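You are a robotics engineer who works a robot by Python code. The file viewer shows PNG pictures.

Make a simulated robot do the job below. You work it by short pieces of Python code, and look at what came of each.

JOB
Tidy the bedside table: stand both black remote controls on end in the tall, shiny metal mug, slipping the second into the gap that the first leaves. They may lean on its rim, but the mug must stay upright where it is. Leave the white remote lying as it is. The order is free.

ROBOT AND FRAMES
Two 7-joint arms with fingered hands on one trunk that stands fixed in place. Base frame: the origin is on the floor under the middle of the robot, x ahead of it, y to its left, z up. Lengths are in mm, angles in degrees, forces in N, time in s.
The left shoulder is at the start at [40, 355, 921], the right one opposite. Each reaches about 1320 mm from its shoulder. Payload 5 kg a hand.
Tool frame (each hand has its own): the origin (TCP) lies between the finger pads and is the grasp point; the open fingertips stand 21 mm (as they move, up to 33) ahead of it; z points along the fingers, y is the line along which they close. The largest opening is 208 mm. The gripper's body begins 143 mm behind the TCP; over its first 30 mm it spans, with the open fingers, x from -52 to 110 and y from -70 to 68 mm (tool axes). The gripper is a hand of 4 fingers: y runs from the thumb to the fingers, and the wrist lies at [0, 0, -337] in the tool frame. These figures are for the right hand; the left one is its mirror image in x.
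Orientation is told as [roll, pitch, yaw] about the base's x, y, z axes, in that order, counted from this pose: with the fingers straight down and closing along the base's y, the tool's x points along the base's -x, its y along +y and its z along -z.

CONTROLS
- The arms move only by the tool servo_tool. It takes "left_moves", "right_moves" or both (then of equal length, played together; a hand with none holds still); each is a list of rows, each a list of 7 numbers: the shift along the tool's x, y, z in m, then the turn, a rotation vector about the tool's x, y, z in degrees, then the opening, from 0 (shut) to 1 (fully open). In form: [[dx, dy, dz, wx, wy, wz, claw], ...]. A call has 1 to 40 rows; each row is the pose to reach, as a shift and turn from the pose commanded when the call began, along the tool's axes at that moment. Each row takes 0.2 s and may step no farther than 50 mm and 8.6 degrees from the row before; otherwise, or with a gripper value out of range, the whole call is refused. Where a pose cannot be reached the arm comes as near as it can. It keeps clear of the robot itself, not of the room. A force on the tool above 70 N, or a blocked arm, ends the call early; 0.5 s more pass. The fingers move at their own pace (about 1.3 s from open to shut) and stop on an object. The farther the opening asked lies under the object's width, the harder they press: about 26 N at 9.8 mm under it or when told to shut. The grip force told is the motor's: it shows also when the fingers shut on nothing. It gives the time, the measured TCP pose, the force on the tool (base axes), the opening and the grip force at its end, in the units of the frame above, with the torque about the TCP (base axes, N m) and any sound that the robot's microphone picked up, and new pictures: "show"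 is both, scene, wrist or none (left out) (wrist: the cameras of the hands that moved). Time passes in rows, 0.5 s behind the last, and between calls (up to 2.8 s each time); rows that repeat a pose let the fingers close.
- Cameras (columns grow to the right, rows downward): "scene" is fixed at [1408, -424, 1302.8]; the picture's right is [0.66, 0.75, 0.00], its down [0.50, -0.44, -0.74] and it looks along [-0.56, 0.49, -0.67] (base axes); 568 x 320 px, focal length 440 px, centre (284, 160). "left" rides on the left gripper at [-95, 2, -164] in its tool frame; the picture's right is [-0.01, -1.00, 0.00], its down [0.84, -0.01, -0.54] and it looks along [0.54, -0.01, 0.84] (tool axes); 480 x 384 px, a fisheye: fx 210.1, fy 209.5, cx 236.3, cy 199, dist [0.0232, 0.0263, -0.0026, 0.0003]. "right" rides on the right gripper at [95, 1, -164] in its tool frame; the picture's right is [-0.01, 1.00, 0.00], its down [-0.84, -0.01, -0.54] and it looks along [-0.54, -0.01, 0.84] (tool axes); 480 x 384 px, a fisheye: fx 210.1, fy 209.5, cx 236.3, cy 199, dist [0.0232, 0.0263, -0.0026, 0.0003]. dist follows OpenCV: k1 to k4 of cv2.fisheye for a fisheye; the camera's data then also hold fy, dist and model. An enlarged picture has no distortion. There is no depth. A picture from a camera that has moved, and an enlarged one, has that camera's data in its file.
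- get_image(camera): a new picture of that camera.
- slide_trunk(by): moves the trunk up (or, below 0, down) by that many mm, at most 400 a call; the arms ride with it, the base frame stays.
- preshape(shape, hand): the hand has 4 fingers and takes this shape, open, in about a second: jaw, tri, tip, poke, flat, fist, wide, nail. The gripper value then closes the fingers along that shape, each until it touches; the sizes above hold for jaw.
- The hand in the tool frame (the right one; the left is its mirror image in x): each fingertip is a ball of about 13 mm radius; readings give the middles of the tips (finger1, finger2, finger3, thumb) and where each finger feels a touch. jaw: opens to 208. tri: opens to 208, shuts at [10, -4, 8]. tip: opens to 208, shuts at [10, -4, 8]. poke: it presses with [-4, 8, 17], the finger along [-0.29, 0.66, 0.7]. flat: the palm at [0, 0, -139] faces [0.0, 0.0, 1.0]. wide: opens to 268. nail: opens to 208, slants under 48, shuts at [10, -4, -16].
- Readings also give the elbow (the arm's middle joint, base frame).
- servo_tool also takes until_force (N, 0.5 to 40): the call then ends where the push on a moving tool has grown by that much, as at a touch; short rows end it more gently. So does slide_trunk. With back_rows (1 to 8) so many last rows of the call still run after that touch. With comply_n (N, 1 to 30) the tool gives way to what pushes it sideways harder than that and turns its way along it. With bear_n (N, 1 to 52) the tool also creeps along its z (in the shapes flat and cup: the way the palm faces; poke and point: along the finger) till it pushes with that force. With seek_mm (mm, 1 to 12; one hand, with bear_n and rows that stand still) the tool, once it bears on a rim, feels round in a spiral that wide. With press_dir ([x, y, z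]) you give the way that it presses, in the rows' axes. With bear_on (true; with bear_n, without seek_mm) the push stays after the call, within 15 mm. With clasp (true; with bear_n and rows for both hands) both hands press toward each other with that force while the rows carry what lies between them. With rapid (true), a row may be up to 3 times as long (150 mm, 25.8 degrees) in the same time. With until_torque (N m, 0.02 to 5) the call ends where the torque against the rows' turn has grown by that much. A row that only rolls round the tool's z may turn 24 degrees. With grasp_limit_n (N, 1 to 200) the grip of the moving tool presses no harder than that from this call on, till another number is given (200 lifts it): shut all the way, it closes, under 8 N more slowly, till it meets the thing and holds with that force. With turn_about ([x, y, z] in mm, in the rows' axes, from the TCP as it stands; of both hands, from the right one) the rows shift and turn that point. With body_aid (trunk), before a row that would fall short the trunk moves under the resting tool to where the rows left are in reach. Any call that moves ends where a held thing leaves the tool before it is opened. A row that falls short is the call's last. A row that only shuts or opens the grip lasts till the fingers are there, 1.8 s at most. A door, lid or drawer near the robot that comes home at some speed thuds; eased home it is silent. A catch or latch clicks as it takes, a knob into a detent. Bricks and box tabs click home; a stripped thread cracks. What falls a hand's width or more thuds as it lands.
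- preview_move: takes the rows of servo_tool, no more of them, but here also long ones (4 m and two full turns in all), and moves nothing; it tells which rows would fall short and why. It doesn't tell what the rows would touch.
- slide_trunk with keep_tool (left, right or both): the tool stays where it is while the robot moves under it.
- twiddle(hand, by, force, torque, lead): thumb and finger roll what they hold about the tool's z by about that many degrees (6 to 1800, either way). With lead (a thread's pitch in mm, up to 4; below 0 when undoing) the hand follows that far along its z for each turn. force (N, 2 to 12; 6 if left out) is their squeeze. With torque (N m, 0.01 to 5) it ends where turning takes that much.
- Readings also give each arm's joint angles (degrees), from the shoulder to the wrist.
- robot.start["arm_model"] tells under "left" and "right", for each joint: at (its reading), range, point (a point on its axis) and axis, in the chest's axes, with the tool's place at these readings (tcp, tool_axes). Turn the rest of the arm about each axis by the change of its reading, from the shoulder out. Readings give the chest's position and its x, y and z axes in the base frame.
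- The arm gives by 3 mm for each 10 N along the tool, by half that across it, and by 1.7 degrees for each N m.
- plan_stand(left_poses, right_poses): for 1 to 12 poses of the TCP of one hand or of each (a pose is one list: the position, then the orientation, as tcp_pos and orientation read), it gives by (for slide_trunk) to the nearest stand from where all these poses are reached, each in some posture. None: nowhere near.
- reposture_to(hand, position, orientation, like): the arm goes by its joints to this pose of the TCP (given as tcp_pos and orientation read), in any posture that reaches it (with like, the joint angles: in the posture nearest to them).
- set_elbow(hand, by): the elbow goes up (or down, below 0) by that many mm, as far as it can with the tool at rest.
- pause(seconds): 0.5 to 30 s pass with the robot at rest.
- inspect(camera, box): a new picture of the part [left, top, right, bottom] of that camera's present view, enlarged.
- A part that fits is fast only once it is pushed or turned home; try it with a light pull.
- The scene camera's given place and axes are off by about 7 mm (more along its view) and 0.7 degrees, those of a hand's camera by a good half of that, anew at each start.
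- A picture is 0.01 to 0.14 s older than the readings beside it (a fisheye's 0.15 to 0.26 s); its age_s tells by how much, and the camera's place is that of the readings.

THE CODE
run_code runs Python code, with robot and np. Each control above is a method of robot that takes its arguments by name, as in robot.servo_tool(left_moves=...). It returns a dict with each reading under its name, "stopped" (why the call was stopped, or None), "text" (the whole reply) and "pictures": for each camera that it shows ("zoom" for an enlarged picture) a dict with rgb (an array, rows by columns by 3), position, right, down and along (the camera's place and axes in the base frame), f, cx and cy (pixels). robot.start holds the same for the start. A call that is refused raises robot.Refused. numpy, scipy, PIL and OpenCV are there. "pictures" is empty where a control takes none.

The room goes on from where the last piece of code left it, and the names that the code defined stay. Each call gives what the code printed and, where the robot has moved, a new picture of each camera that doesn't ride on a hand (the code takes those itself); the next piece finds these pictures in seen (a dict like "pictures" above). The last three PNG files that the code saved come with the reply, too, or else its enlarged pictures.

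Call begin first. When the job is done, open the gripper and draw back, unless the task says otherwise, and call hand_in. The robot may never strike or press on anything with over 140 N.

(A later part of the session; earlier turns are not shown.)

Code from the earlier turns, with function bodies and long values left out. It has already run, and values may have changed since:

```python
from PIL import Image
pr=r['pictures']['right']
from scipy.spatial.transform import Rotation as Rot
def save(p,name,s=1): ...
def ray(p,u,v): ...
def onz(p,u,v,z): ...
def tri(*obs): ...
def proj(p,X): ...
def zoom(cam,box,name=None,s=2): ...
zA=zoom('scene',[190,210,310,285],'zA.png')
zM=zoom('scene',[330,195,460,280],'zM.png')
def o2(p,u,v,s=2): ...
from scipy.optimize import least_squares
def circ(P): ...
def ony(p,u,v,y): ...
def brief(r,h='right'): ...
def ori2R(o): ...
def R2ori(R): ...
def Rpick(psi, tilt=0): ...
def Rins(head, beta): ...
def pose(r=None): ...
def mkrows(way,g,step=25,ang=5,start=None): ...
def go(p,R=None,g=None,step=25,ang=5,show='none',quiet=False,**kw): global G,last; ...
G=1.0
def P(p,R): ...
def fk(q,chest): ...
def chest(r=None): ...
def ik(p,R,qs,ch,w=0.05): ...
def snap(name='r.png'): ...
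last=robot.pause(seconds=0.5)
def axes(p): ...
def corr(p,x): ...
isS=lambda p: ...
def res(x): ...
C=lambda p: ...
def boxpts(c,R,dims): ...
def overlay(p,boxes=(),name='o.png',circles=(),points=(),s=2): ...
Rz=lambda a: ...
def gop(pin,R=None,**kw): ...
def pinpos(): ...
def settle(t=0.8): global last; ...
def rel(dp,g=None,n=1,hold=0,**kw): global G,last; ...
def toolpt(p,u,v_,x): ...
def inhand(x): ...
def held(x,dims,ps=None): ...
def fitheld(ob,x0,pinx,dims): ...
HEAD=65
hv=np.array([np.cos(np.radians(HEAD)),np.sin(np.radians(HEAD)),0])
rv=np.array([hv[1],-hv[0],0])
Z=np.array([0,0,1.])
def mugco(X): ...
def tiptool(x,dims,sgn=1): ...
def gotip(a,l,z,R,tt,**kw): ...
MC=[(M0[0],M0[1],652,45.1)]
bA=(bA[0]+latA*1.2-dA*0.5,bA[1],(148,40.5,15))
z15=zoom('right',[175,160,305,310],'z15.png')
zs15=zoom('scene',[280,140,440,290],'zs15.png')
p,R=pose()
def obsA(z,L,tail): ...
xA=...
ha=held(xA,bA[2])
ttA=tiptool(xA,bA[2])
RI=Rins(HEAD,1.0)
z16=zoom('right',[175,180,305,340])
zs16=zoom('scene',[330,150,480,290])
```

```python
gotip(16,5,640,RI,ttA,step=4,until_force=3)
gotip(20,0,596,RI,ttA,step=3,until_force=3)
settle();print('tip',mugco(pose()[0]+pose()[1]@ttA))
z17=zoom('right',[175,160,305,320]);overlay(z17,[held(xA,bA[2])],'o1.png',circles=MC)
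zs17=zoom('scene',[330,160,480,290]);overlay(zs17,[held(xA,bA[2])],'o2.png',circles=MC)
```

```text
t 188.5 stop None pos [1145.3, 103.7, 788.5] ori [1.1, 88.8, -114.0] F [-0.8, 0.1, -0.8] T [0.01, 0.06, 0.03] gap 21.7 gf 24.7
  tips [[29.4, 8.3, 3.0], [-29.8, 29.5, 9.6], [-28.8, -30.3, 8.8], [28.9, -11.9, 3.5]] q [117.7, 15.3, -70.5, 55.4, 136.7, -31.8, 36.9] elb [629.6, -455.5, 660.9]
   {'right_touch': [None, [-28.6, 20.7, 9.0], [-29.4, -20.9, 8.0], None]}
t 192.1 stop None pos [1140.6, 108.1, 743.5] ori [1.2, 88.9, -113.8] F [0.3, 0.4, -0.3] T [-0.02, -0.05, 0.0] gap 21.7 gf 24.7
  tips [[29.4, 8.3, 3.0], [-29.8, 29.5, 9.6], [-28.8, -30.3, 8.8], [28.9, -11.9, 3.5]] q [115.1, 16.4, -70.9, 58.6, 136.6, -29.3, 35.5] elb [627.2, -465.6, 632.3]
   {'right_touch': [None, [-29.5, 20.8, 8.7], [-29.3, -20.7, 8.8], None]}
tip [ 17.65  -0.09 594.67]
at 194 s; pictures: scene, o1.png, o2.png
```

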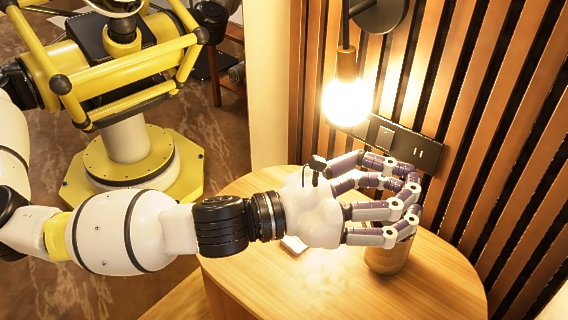

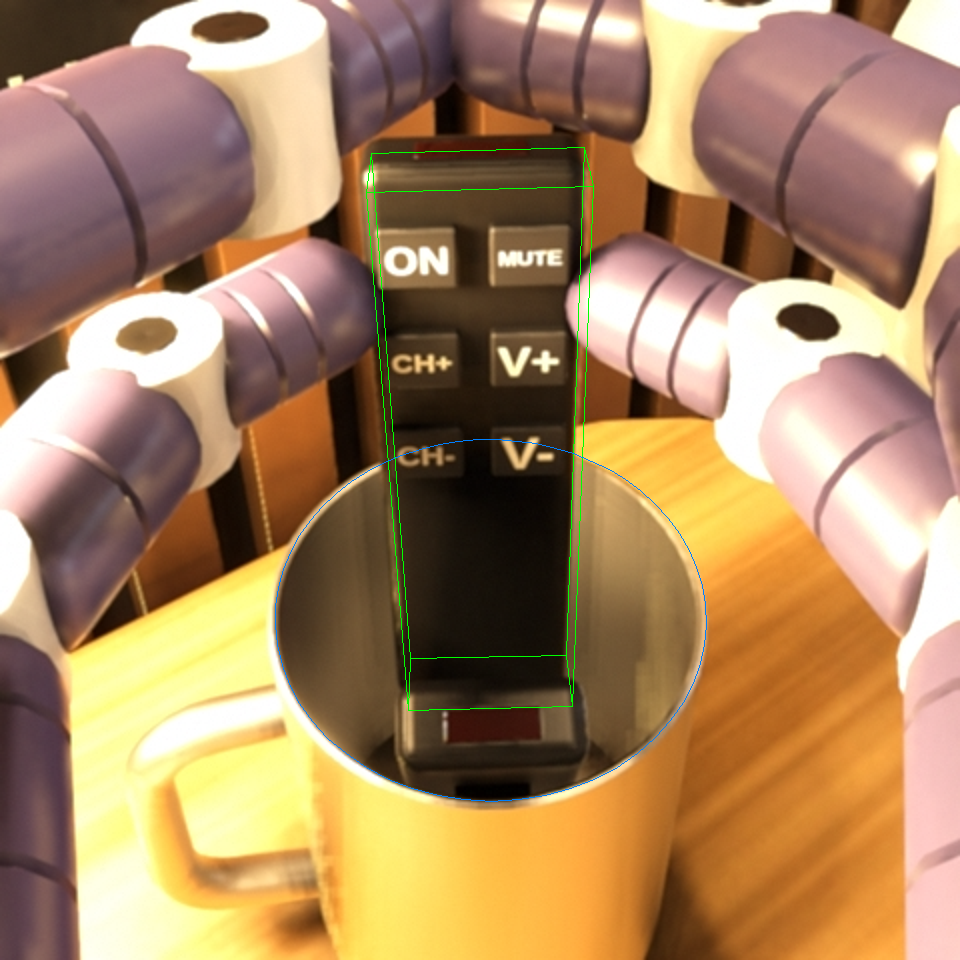

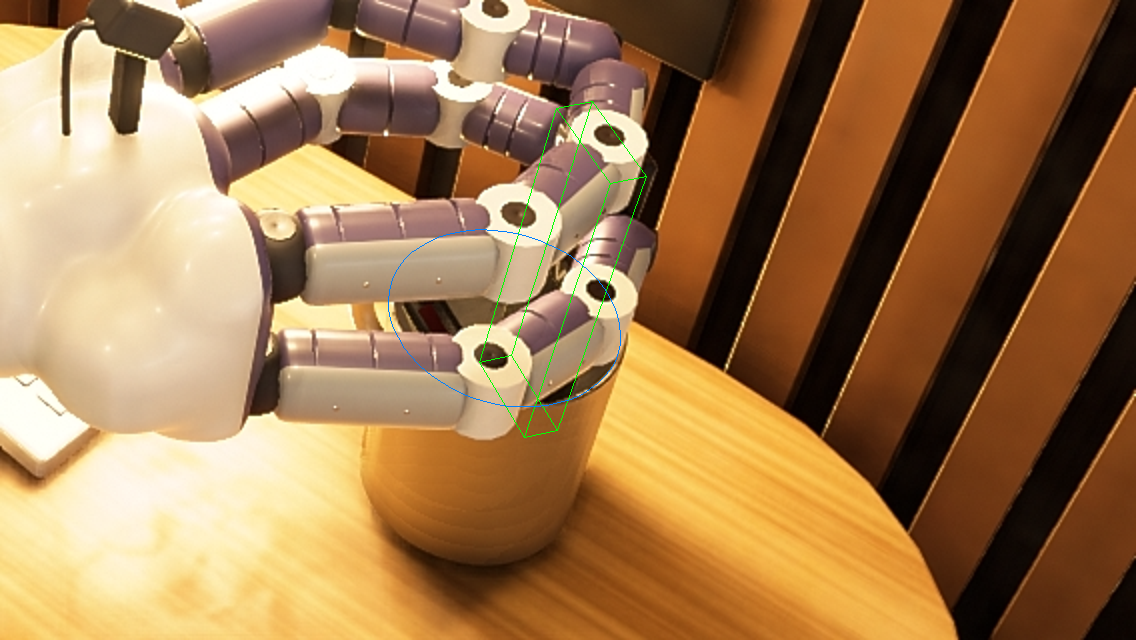

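```python
p,R=pose();print('cam in tool',R.T@(z17['position']-p),R.T@(z16['position']-p))
X6=[[-57.2,-10.6,9.3],[-57.2,10.6,9.3],[-33,-10.6,9.3],[-33,10.6,9.3],[-8.7,-10.6,9.3],[-8.7,10.6,9.3]]
def camfit(z,ob):
    def f(x):
        Rb=Rot.from_rotvec(x[3:]).as_matrix()@ha[1];out=[]
        for u,v_,X in ob:
            o,d=ray(C(z),u/2,v_/2);e=x[:3]+Rb@np.array(X)-o;out.append(e-d*(e@d))
        return np.concatenate(out)
    s=least_squares(f,np.r_[ha[0],0,0,0]);return s.x[:3],Rot.from_rotvec(s.x[3:]).as_matrix()@ha[1],np.sqrt(np.mean(s.fun**2))
# remote fixed to the camera: carry the pose fitted in z15 over to this picture
A15=axes(C(z15));cA_cam=A15.T@(ha[0]-C(z15)['position']);RA_cam=A15.T@ha[1]
def heldcam(z): A=axes(C(z));return (C(z)['position']+A@cA_cam,A@RA_cam,bA[2])
h=heldcam(z17);print([proj(C(z17),h[0]+h[1]@np.array(x))*2 for x in X6])
rim17=[(273,625),(290,550),(335,490),(385,462),(590,458),(650,500),(695,565),(706,630),(685,710),(620,775),(495,804),(400,785),(320,730),(283,675)]
c_,r_,_=circ([onz(C(z17),u/2,v_/2,652) for u,v_ in rim17]);print('mug',mugco([*c_,652]),r_)
print('tip',mugco(h[0]+h[1][:,0]*74),'top',mugco(h[0]-h[1][:,0]*74),'Btop',mugco(onz(C(z17),492/2,726/2,658.8)))
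overlay(z17,[h],'o1.png',circles=[(*c_,652,r_)])
```

```text
cam in tool [  96.44   -0.11 -162.26] [ 181.     10.26 -169.63]
[array([415.16, 261.77]), array([528.68, 259.11]), array([421.01, 363.6 ]), array([528.08, 361.25]), array([426.25, 454.83]), array([527.54, 452.74])]
mug [ -0.13  -0.03 652.  ] 45.49836286209217
tip [ 20.53  -1.75 595.69] top [ 25.1   -2.13 743.61] Btop [-35.02  -0.34 658.8 ]
at 194 s; pictures: o1.png
```

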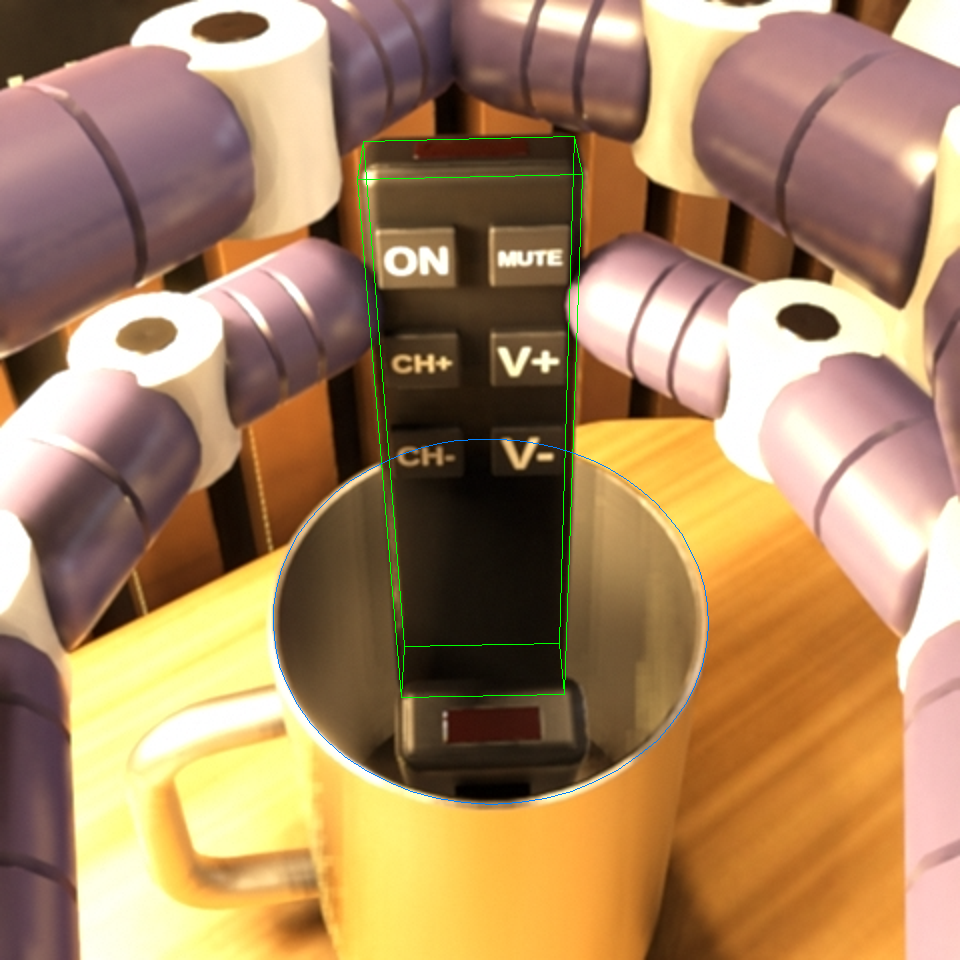

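```python
p,R=pose();d=R.T@(hv*3.7+rv*1.7-Z*12)/1000
rows=[[*map(float,d*i/5),0,1.0*i/5,0,G] for i in range(1,6)]
last=robot.servo_tool(right_moves=rows,until_force=3);brief(last)
rel(-Z*20,n=10,until_force=2.5)
settle(1.0);brief(last)
z18=zoom('right',[175,160,305,320]);h=heldcam(z18);overlay(z18,[h],'o1.png',circles=MC)
print('tip',mugco(h[0]+h[1][:,0]*74),'top',mugco(h[0]-h[1][:,0]*74))
```

```text
t 197.2 stop None pos [1143.7, 111.6, 733.2] ori [-169.7, 89.8, 75.3] F [-0.9, 0.9, -0.4] T [-0.05, 0.02, -0.02] gap 21.7 gf 24.7
  tips [[29.4, 8.3, 3.0], [-29.8, 29.5, 9.6], [-28.8, -30.3, 8.8], [28.9, -11.9, 3.5]] q [112.8, 15.7, -68.8, 58.2, 137.2, -28.9, 32.5] elb [629.5, -460.2, 614.5]
   {'right_touch': [None, [-29.0, 21.3, 8.9], [-28.9, -21.3, 8.5], None]}
t 199.7 stop None pos [1144.6, 112.2, 712.6] ori [-169.5, 89.8, 75.6] F [0.4, -0.6, -0.8] T [-0.04, -0.02, -0.01] gap 21.7 gf 24.6
  tips [[29.4, 8.3, 3.0], [-29.8, 29.5, 9.6], [-28.8, -30.3, 8.8], [28.9, -11.9, 3.5]] q [111.7, 16.0, -69.5, 58.7, 138.8, -28.2, 30.4] elb [627.7, -459.9, 604.5]
   {'right_touch': [None, [-29.4, 21.2, 8.8], [-29.4, -20.9, 9.2], None]}
t 200.8 stop None pos [1144.8, 111.0, 712.6] ori [-163.8, 89.8, 81.2] F [-1.0, -0.2, -0.6] T [-0.04, 0.0, -0.01] gap 21.7 gf 24.7
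  tips [[29.4, 8.3, 3.0], [-29.8, 29.5, 9.6], [-28.8, -30.3, 8.8], [28.9, -11.9, 3.5]] q [111.7, 16.0, -69.5, 58.7, 138.8, -28.2, 30.4] elb [627.7, -459.9, 604.5]
   {'right_touch': [None, [-28.9, 21.9, 8.7], [-29.0, -20.5, 9.0], None]}
tip [ 27.2    0.04 563.01] top [ 28.16   0.01 711.01]
at 201 s; pictures: scene, o1.png
```

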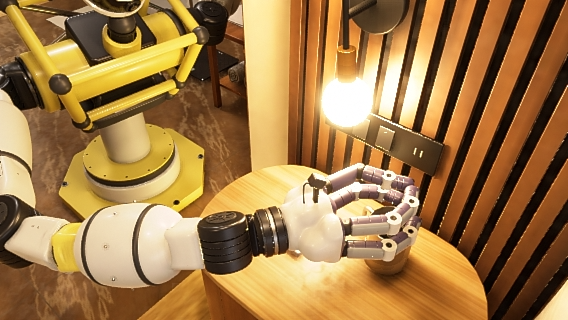

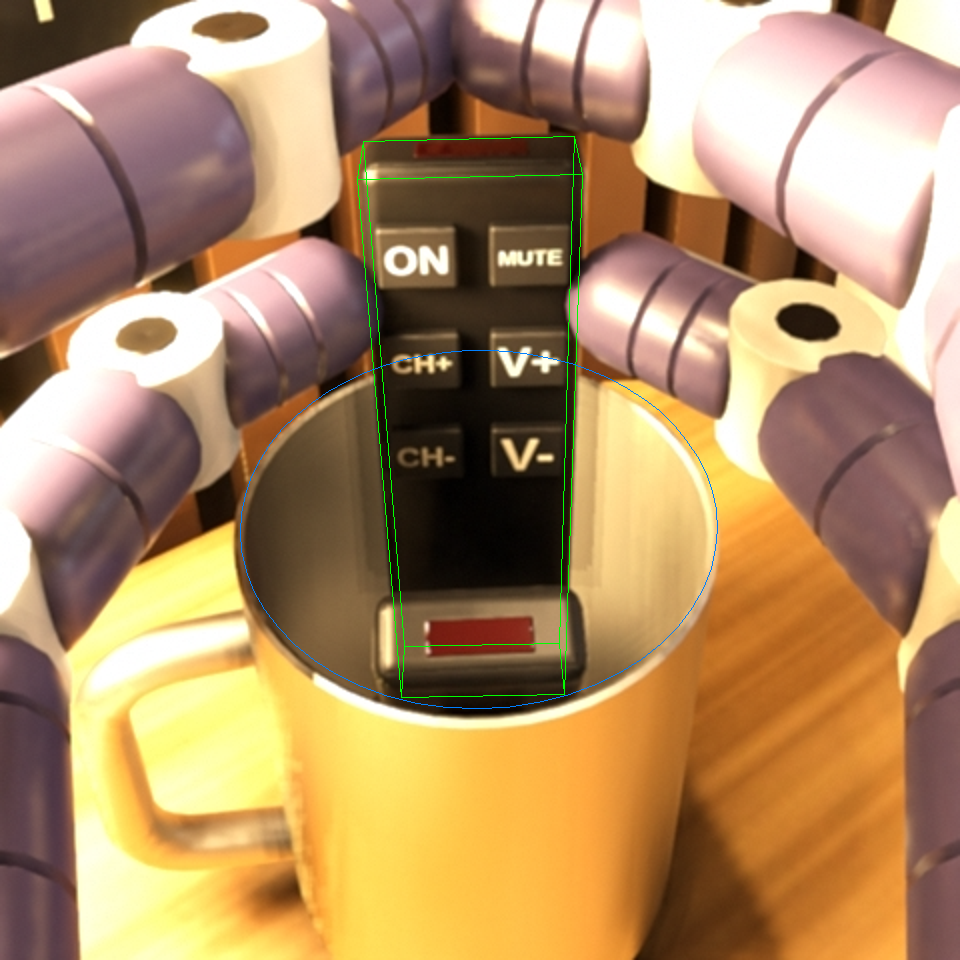

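```python
rim18=[(238,535),(255,460),(305,407),(350,378),(595,378),(660,412),(705,475),(717,540),(690,625),(610,695),(480,722),(380,705),(300,655),(252,595)]
for z in (648,652):
    c_,r_,_=circ([onz(C(z18),u/2,v_/2,z) for u,v_ in rim18]);print('mug',mugco([*c_,z]),r_)
print(robot.pause(seconds=1.5)['right_ft_force'])
rel(-hv*1.0-Z*6,n=4,until_force=2.5)
rel(-Z*14,n=14,until_force=2.0)
settle(1.5);brief(last);print('pin',mugco(pinpos()))
z19=zoom('right',[175,160,305,320]);h=heldcam(z19);overlay(z19,[h],'o1.png',circles=MC)
print('tip',mugco(h[0]+h[1][:,0]*74),'top',mugco(h[0]-h[1][:,0]*74))
```

```text
mug [  2.57  -0.33 648.  ] 46.75361680404949
mug [ -1.29  -0.31 652.  ] 45.60118651380673
[-0.1, 0.1, -1.1]
t 205.7 stop None pos [1145.9, 109.9, 706.3] ori [-167.2, 89.8, 77.8] F [0.2, -0.3, -0.6] T [-0.01, 0.02, 0.03] gap 21.7 gf 24.6
  tips [[29.4, 8.3, 3.0], [-29.8, 29.5, 9.6], [-28.8, -30.3, 8.8], [28.9, -11.9, 3.5]] q [111.1, 16.2, -69.2, 59.0, 138.6, -28.1, 30.1] elb [630.5, -465.9, 599.9]
   {'right_touch': [None, [-29.6, 21.2, 8.8], [-30.2, -20.8, 9.1], None]}
t 209.4 stop stopped in row 14 (right hand): the force on the tool changed by as much as was asked; the commanded pose now lies on the row's line, as far along as the tool got pos [1143.7, 111.0, 694.2] ori [-174.4, 89.7, 70.6] F [-1.0, -0.9, 0.5] T [0.0, 0.0, 0.0] gap 21.7 gf 24.7
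  tips [[29.4, 8.3, 3.0], [-29.8, 29.5, 9.6], [-28.8, -30.3, 8.8], [28.9, -11.9, 3.5]] q [110.0, 16.1, -68.6, 59.2, 138.2, -28.0, 29.5] elb [629.7, -463.2, 593.1]
   {'right_touch': [None, [-29.0, 21.2, 8.9], [-29.0, -21.4, 9.6], None]}
t 210.9 stop None pos [1143.7, 111.0, 694.2] ori [-174.8, 89.7, 70.3] F [0.2, -0.6, 0.8] T [0.0, -0.04, 0.02] gap 21.7 gf 25.3
  tips [[29.4, 8.3, 3.0], [-29.8, 29.5, 9.6], [-28.8, -30.3, 8.8], [28.9, -11.9, 3.5]] q [110.0, 16.2, -68.6, 59.2, 138.2, -28.0, 29.5] elb [629.7, -463.2, 593.1]
   {'right_touch': [None, [-29.8, 21.4, 8.8], [-29.5, -20.7, 8.7], None]}
pin [ 22.97  -0.61 665.25]
tip [ 26.83   1.44 547.12] top [ 27.59   1.24 695.12]
at 211 s; pictures: scene, o1.png
```

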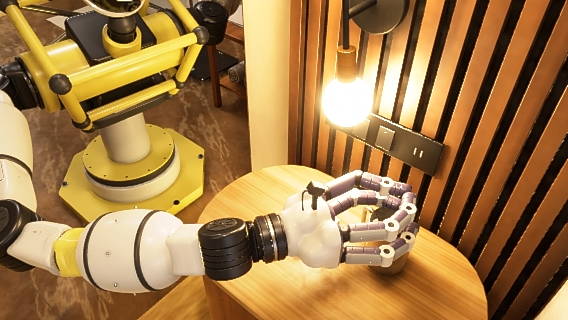

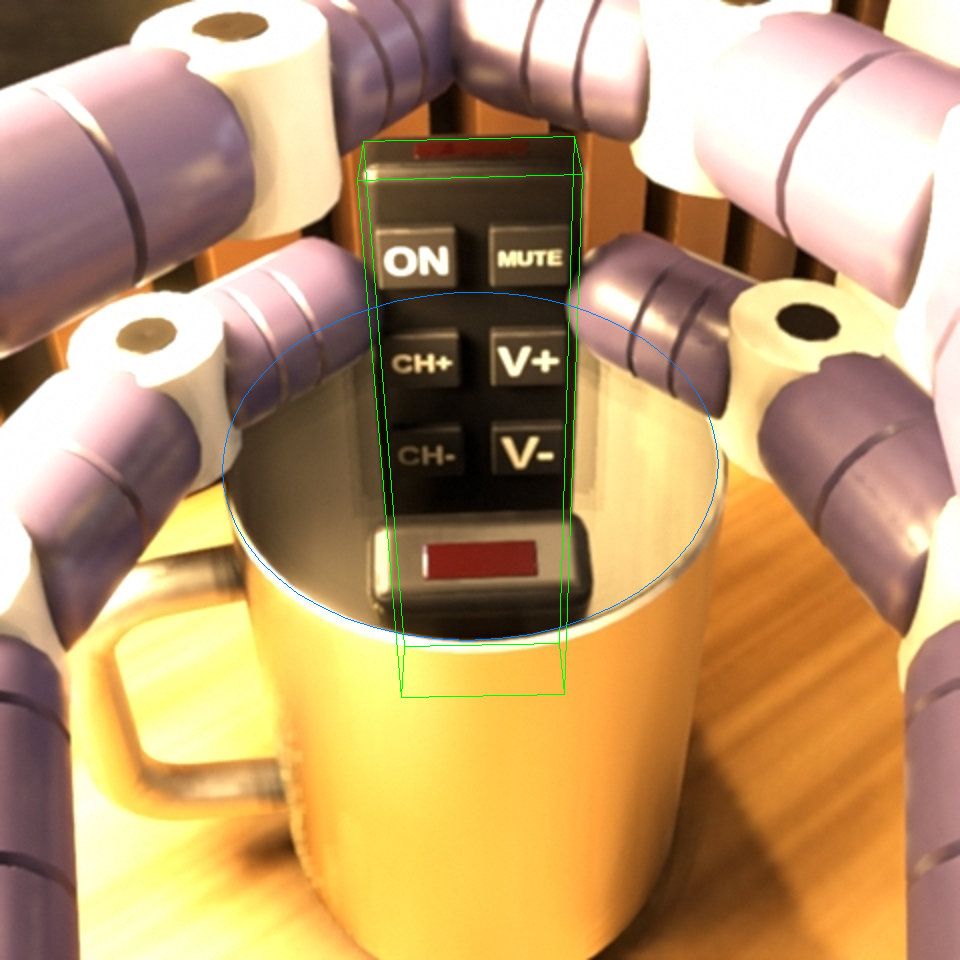

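```python
rows=[[0,0,0,0,0,0,float(g)] for g in np.linspace(0.08,0.27,16)]+[[0,0,0,0,0,0,0.27]]*2
G=0.27
last=robot.servo_tool(right_moves=rows);brief(last);print([l for l in last['text'].split('\n') if 'ound' in l or 'micro' in l])
settle(1.5);brief(last)
z20=zoom('right',[175,160,305,320]);overlay(z20,[heldcam(z20)],'o1.png')
```

```text
t 221.6 stop None pos [1143.7, 111.0, 694.1] ori [-168.9, 89.7, 76.1] F [-1.0, 0.3, 0.0] T [0.01, -0.03, 0.0] gap 55.6 gf 0.1
  tips [[28.9, 40.5, 9.7], [-29.1, 39.4, 8.2], [-29.6, -40.1, 7.7], [28.9, -40.9, 9.0]] q [110.0, 16.1, -68.6, 59.2, 138.2, -28.0, 29.5] elb [629.7, -463.2, 593.1]
[]
t 223.1 stop None pos [1143.7, 111.0, 694.1] ori [-168.7, 89.7, 76.3] F [0.4, 0.3, 0.6] T [-0.01, 0.03, 0.0] gap 55.6 gf 0.1
  tips [[28.9, 40.5, 9.7], [-29.1, 39.4, 8.2], [-29.6, -40.1, 7.7], [28.9, -40.9, 9.0]] q [110.0, 16.1, -68.6, 59.2, 138.2, -28.0, 29.5] elb [629.7, -463.2, 593.1]
at 223 s; pictures: scene, o1.png
```

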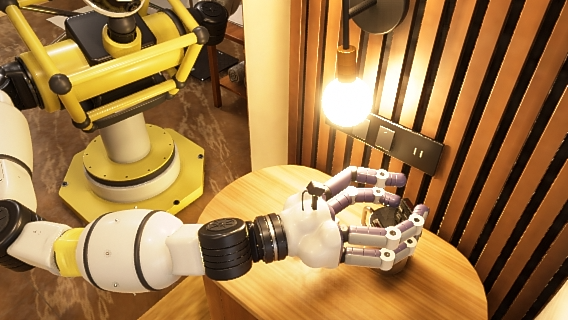

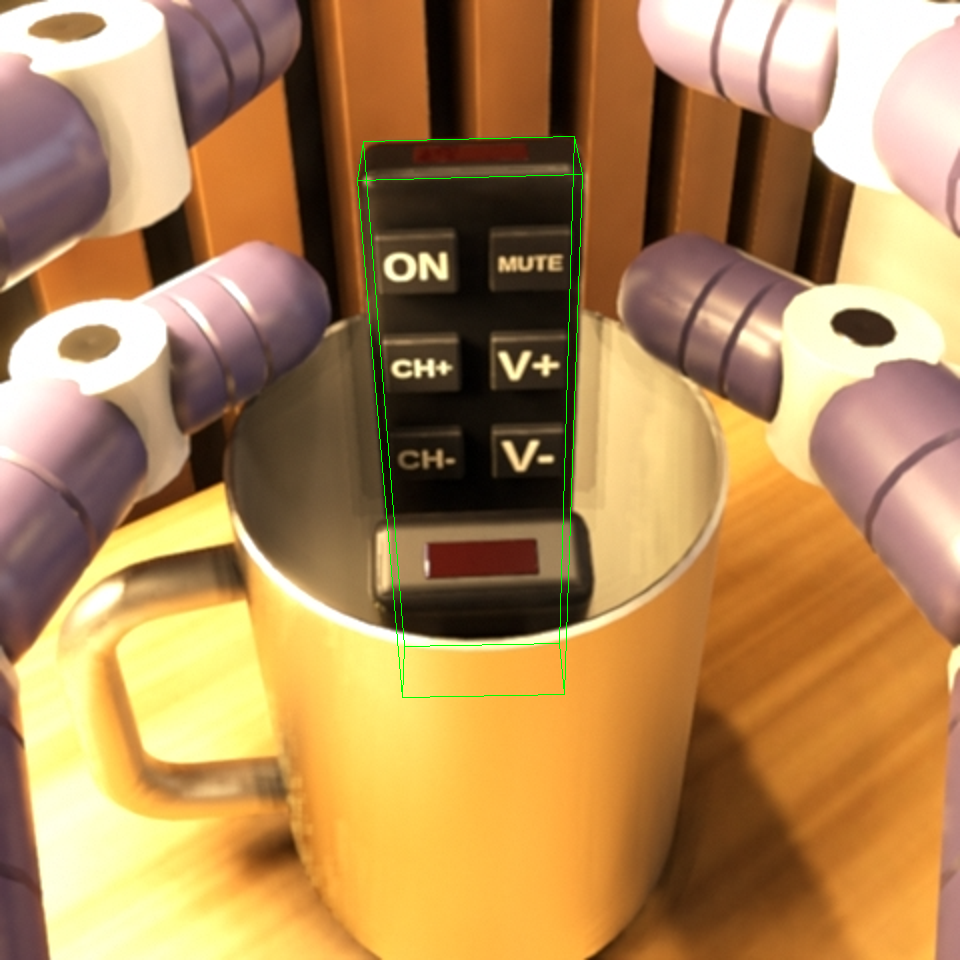

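```python
rel(Z*6,g=0.33,n=4,hold=1)
rel(Z*16,n=5)
rel(-hv*70+Z*5,n=12)
settle();z21=zoom('right',[170,130,310,270],'z21.png')
p,R=pose()
go([1050,-90,790],Rins(62,25),step=10,ang=2)
settle(3.0);brief(last)
z22=zoom('right',[190,120,290,220],'z22.png')
zs22=zoom('scene',[330,175,460,280],'zs22.png')
```

```text
t 224.2 stop None pos [1144.4, 110.0, 701.3] ori [-166.2, 89.7, 79.0] F [-1.0, 0.0, 0.7] T [-0.01, 0.01, -0.01] gap 67.4 gf 0.0
  tips [[29.3, 46.6, 9.0], [-28.5, 47.2, 7.7], [-29.7, -47.2, 8.5], [29.1, -46.6, 9.1]] q [110.4, 16.1, -68.7, 59.1, 138.0, -28.2, 30.0] elb [627.6, -465.6, 592.9]
t 225.5 stop None pos [1144.6, 111.2, 717.3] ori [-171.8, 89.8, 73.3] F [0.5, 0.5, 0.8] T [-0.02, 0.07, 0.0] gap 67.4 gf 0.0
  tips [[29.3, 46.6, 9.0], [-28.5, 47.2, 7.7], [-29.7, -47.2, 8.5], [29.1, -46.6, 9.1]] q [111.7, 16.0, -68.8, 58.8, 137.5, -28.5, 31.4] elb [629.2, -462.3, 608.3]
t 228.4 stop None pos [1113.8, 47.3, 720.9] ori [-164.1, 89.7, 80.9] F [0.5, -0.1, 0.9] T [-0.02, 0.01, -0.01] gap 67.4 gf 0.1
  tips [[29.3, 46.6, 9.0], [-28.5, 47.2, 7.7], [-29.7, -47.2, 8.5], [29.1, -46.6, 9.1]] q [111.2, 24.5, -69.7, 68.5, 137.8, -27.3, 34.2] elb [607.5, -537.8, 600.5]
t 233.1 stop None pos [1050.4, -90.0, 790.3] ori [-0.3, 65.0, -118.2] F [-0.9, -0.3, 0.5] T [0.01, -0.02, 0.0] gap 67.5 gf 0.1
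  tips [[29.3, 46.6, 9.0], [-28.5, 47.2, 7.7], [-29.7, -47.2, 8.5], [29.1, -46.6, 9.1]] q [137.0, 35.0, -89.5, 72.4, 131.3, -47.4, 60.1] elb [535.5, -620.6, 787.6]
t 236.1 stop None pos [1050.2, -89.8, 790.6] ori [-0.2, 64.9, -118.2] F [0.0, -0.4, 0.3] T [0.04, -0.02, -0.01] gap 67.5 gf 0.0
  tips [[29.3, 46.6, 9.0], [-28.5, 47.2, 7.7], [-29.7, -47.2, 8.5], [29.1, -46.6, 9.1]] q [137.0, 35.0, -89.5, 72.4, 131.2, -47.4, 60.1] elb [535.5, -620.6, 787.6]
at 236 s; pictures: scene, z21.png, z22.png, zs22.png
```

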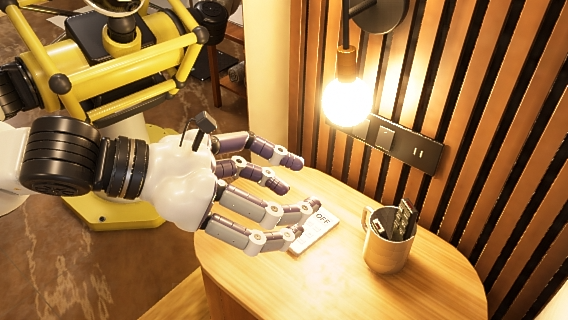

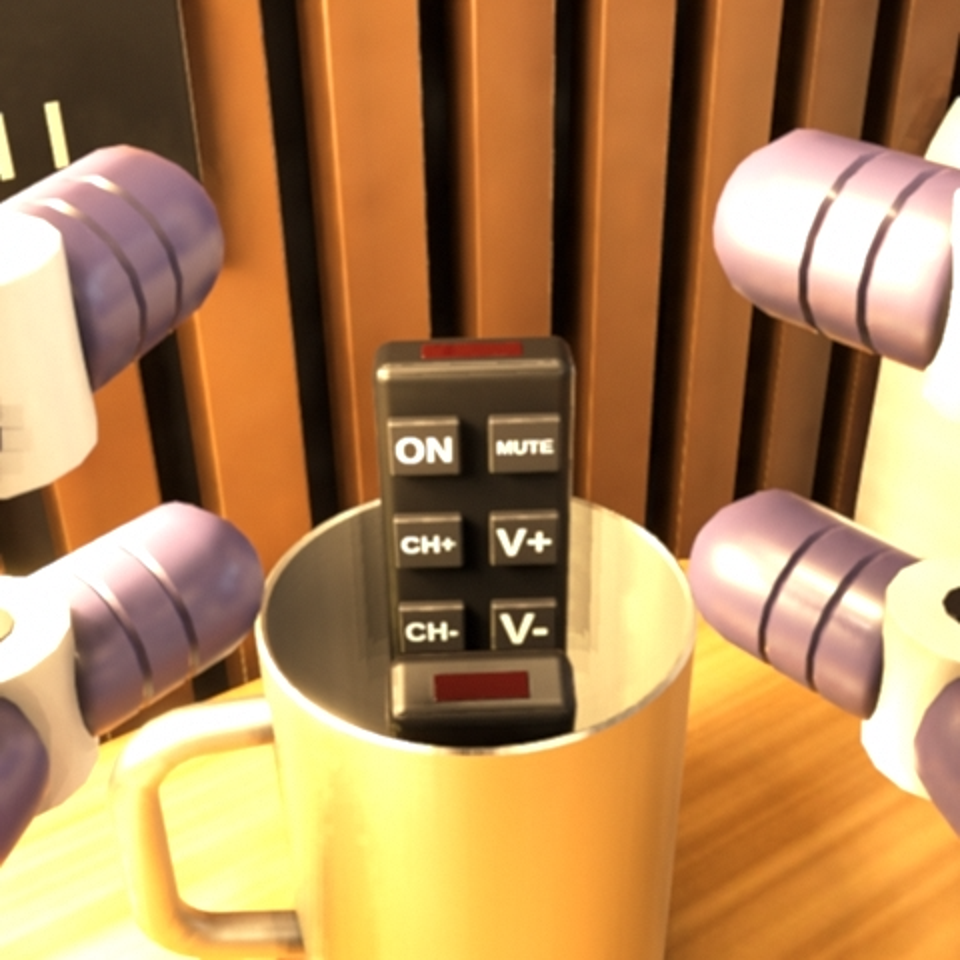

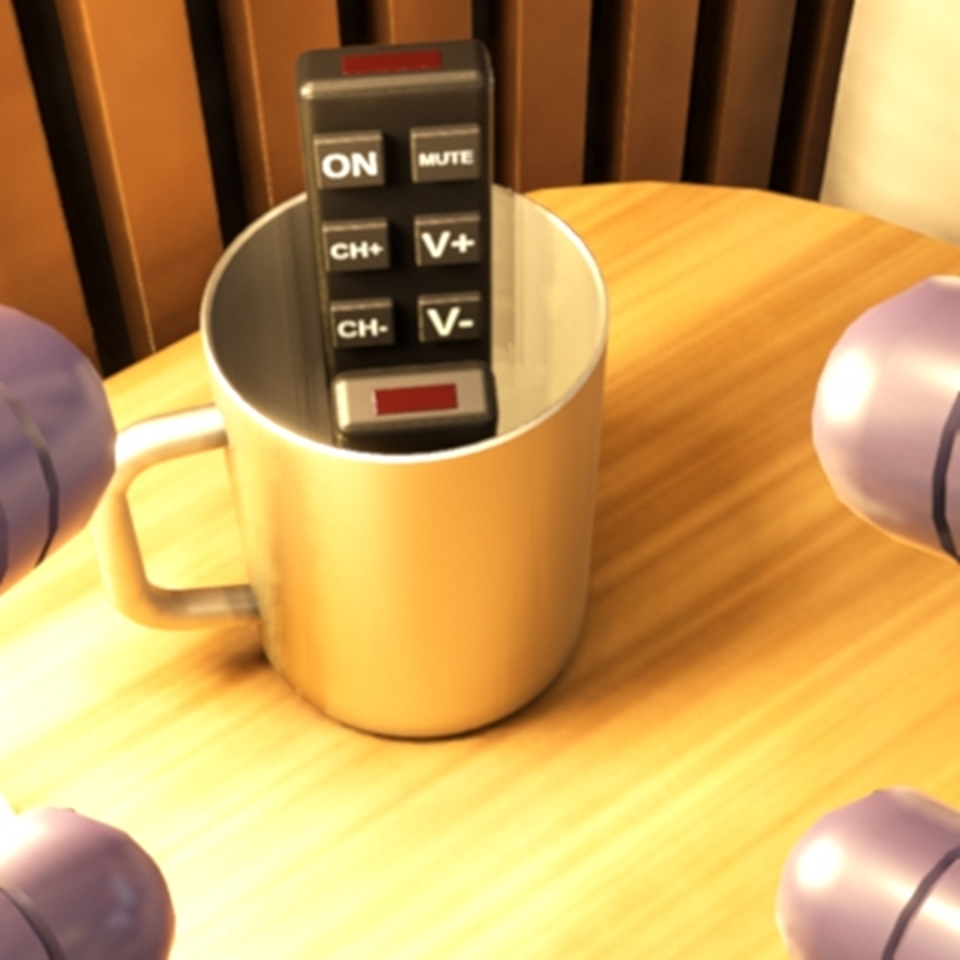

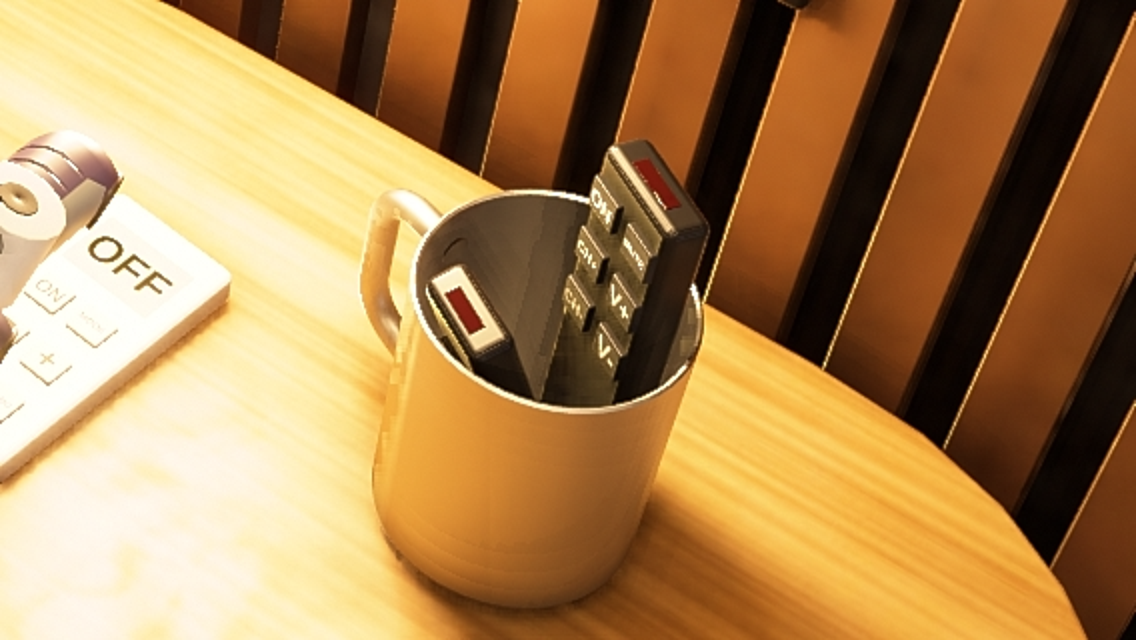

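```python
go([900,-200,800],Rins(30,45),step=12,ang=2.5)
rel([0,0,0],g=1.0,hold=2)
settle(6.0);brief(last);brief(last,'left')
zM2=zoom('scene',[330,195,460,280]);zW2=zoom('scene',[190,210,310,285])
Image.fromarray(np.vstack([np.hstack([zM['rgb'],zM2['rgb']]),np.hstack([zA['rgb'],zW2['rgb']])])).save('cmp.png')
print('A top',mugco(tri(o2(C(z22),392,62),o2(C(zs22),657,183),o2(C(z21),472,351))[0]))
print('B top',mugco(tri(o2(C(z22),415,399),o2(C(zs22),465,309),o2(C(z21),481,686))[0]))
```

```text
t 239.9 stop None pos [901.7, -201.2, 800.5] ori [0.5, 45.0, -149.6] F [0.5, 0.4, 0.6] T [0.03, -0.04, -0.01] gap 67.5 gf 0.0
  tips [[29.3, 46.6, 9.0], [-28.5, 47.2, 7.7], [-29.7, -47.2, 8.5], [29.1, -46.6, 9.1]] q [155.0, 43.7, -93.9, 98.4, 100.2, -68.3, 119.4] elb [439.1, -679.1, 876.8]
t 241.7 stop None pos [901.7, -201.0, 800.8] ori [0.6, 44.9, -149.6] F [-0.7, 0.1, -0.4] T [0.03, -0.02, 0.0] gap 207.6 gf 0.1
  tips [[29.2, 116.8, 7.1], [-28.7, 117.1, 7.9], [-28.5, -117.0, 7.7], [28.6, -116.5, 7.8]] q [155.0, 43.6, -94.0, 98.3, 100.2, -68.4, 119.3] elb [439.1, -679.1, 876.8]
t 247.7 stop None pos [901.7, -201.0, 800.8] ori [0.6, 44.9, -149.6] F [0.2, -0.1, 1.0] T [0.0, 0.0, -0.01] gap 207.6 gf 0.0
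  tips [[29.2, 116.8, 7.1], [-28.7, 117.1, 7.9], [-28.5, -117.0, 7.7], [28.6, -116.5, 7.8]] q [155.0, 43.6, -94.0, 98.3, 100.2, -68.4, 119.3] elb [439.1, -679.1, 876.8]
t 247.7 stop None pos [291.6, 634.9, 541.6] ori [0.0, 0.2, 0.0] F [-0.5, 0.3, 0.1] T [0.04, -0.04, -0.01] gap 208.0 gf 0.0
  tips [[-28.2, 116.0, 8.7], [29.1, 116.9, 7.7], [28.9, -116.3, 8.1], [-28.8, -116.9, 8.1]] q [93.0, 131.7, -37.8, 140.0, -53.6, 98.8, -71.8] elb [-157.2, 752.0, 786.4]
A top [ 28.85  -0.66 696.15]
B top [-29.91  -0.47 654.98]
at 248 s; pictures: scene, cmp.png
```

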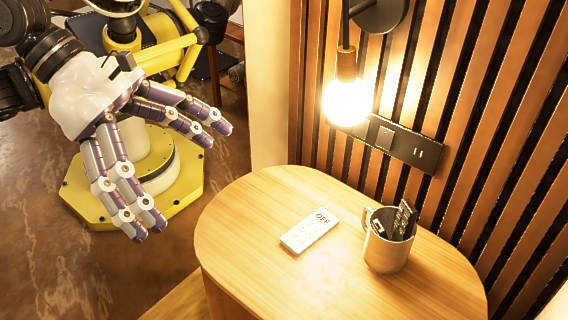

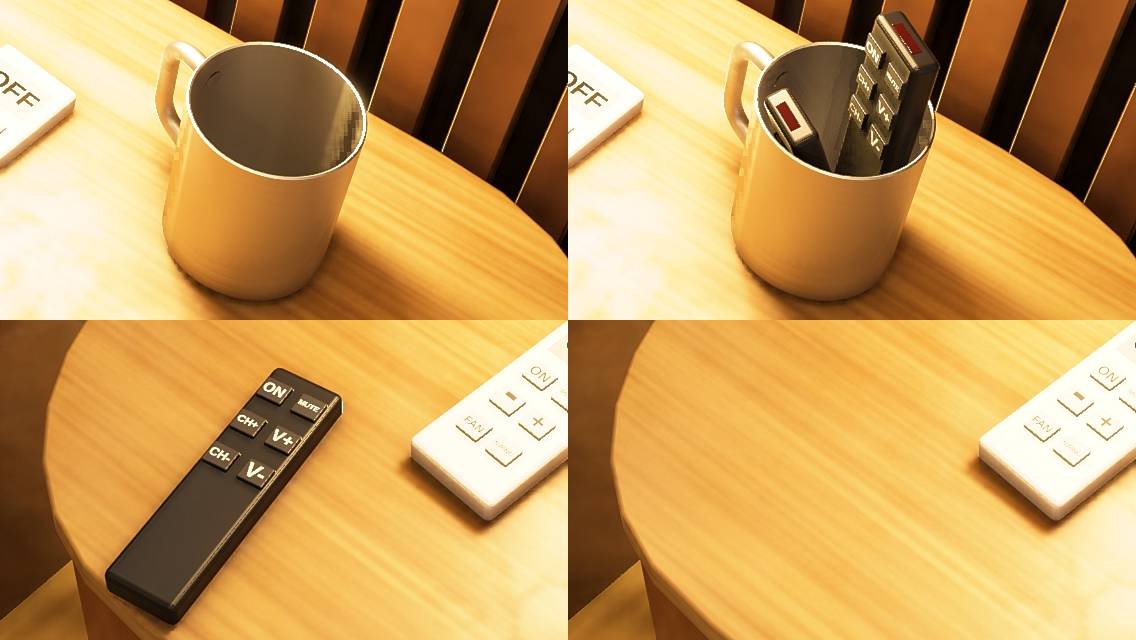

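```python
for u,v_ in [(256,152),(250,100),(244,50),(239,5)]: print(onz(C(pr),u/2,v_/2,0))
print(fk(last['right_joint angles'],chest())[2][2:5])
rel([35,60,0],n=8)
settle(1.0);brief(last)
```

```text
[ 636.68 -745.84    0.  ]
[ 509.29 -749.41    0.  ]
[ 385.39 -756.74    0.  ]
[ 271.19 -765.      0.  ]
[[ 216.97 -459.96  700.04]
 [ 439.77 -679.15  875.85]
 [ 537.76 -578.04  940.81]]
t 249.8 stop None pos [934.8, -139.9, 801.2] ori [0.2, 44.8, -149.8] F [-0.2, -1.0, -0.1] T [0.05, -0.01, -0.01] gap 207.6 gf 0.0
  tips [[29.2, 116.8, 7.1], [-28.7, 117.1, 7.9], [-28.5, -117.0, 7.7], [28.6, -116.5, 7.8]] q [150.5, 36.5, -89.9, 92.4, 96.7, -69.6, 121.2] elb [488.2, -625.3, 877.0]
t 250.8 stop None pos [934.8, -139.8, 800.9] ori [0.2, 44.9, -149.8] F [-0.2, -0.9, 0.8] T [-0.01, 0.01, 0.03] gap 207.6 gf 0.1
  tips [[29.2, 116.8, 7.1], [-28.7, 117.1, 7.9], [-28.5, -117.0, 7.7], [28.6, -116.5, 7.8]] q [150.5, 36.6, -89.9, 92.6, 96.6, -69.5, 121.2] elb [485.7, -625.4, 872.7]
at 251 s; pictures: scene
```

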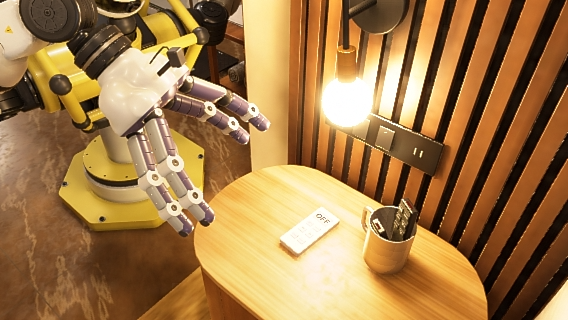

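Request:
hand_in()

```text
Handed in.
```

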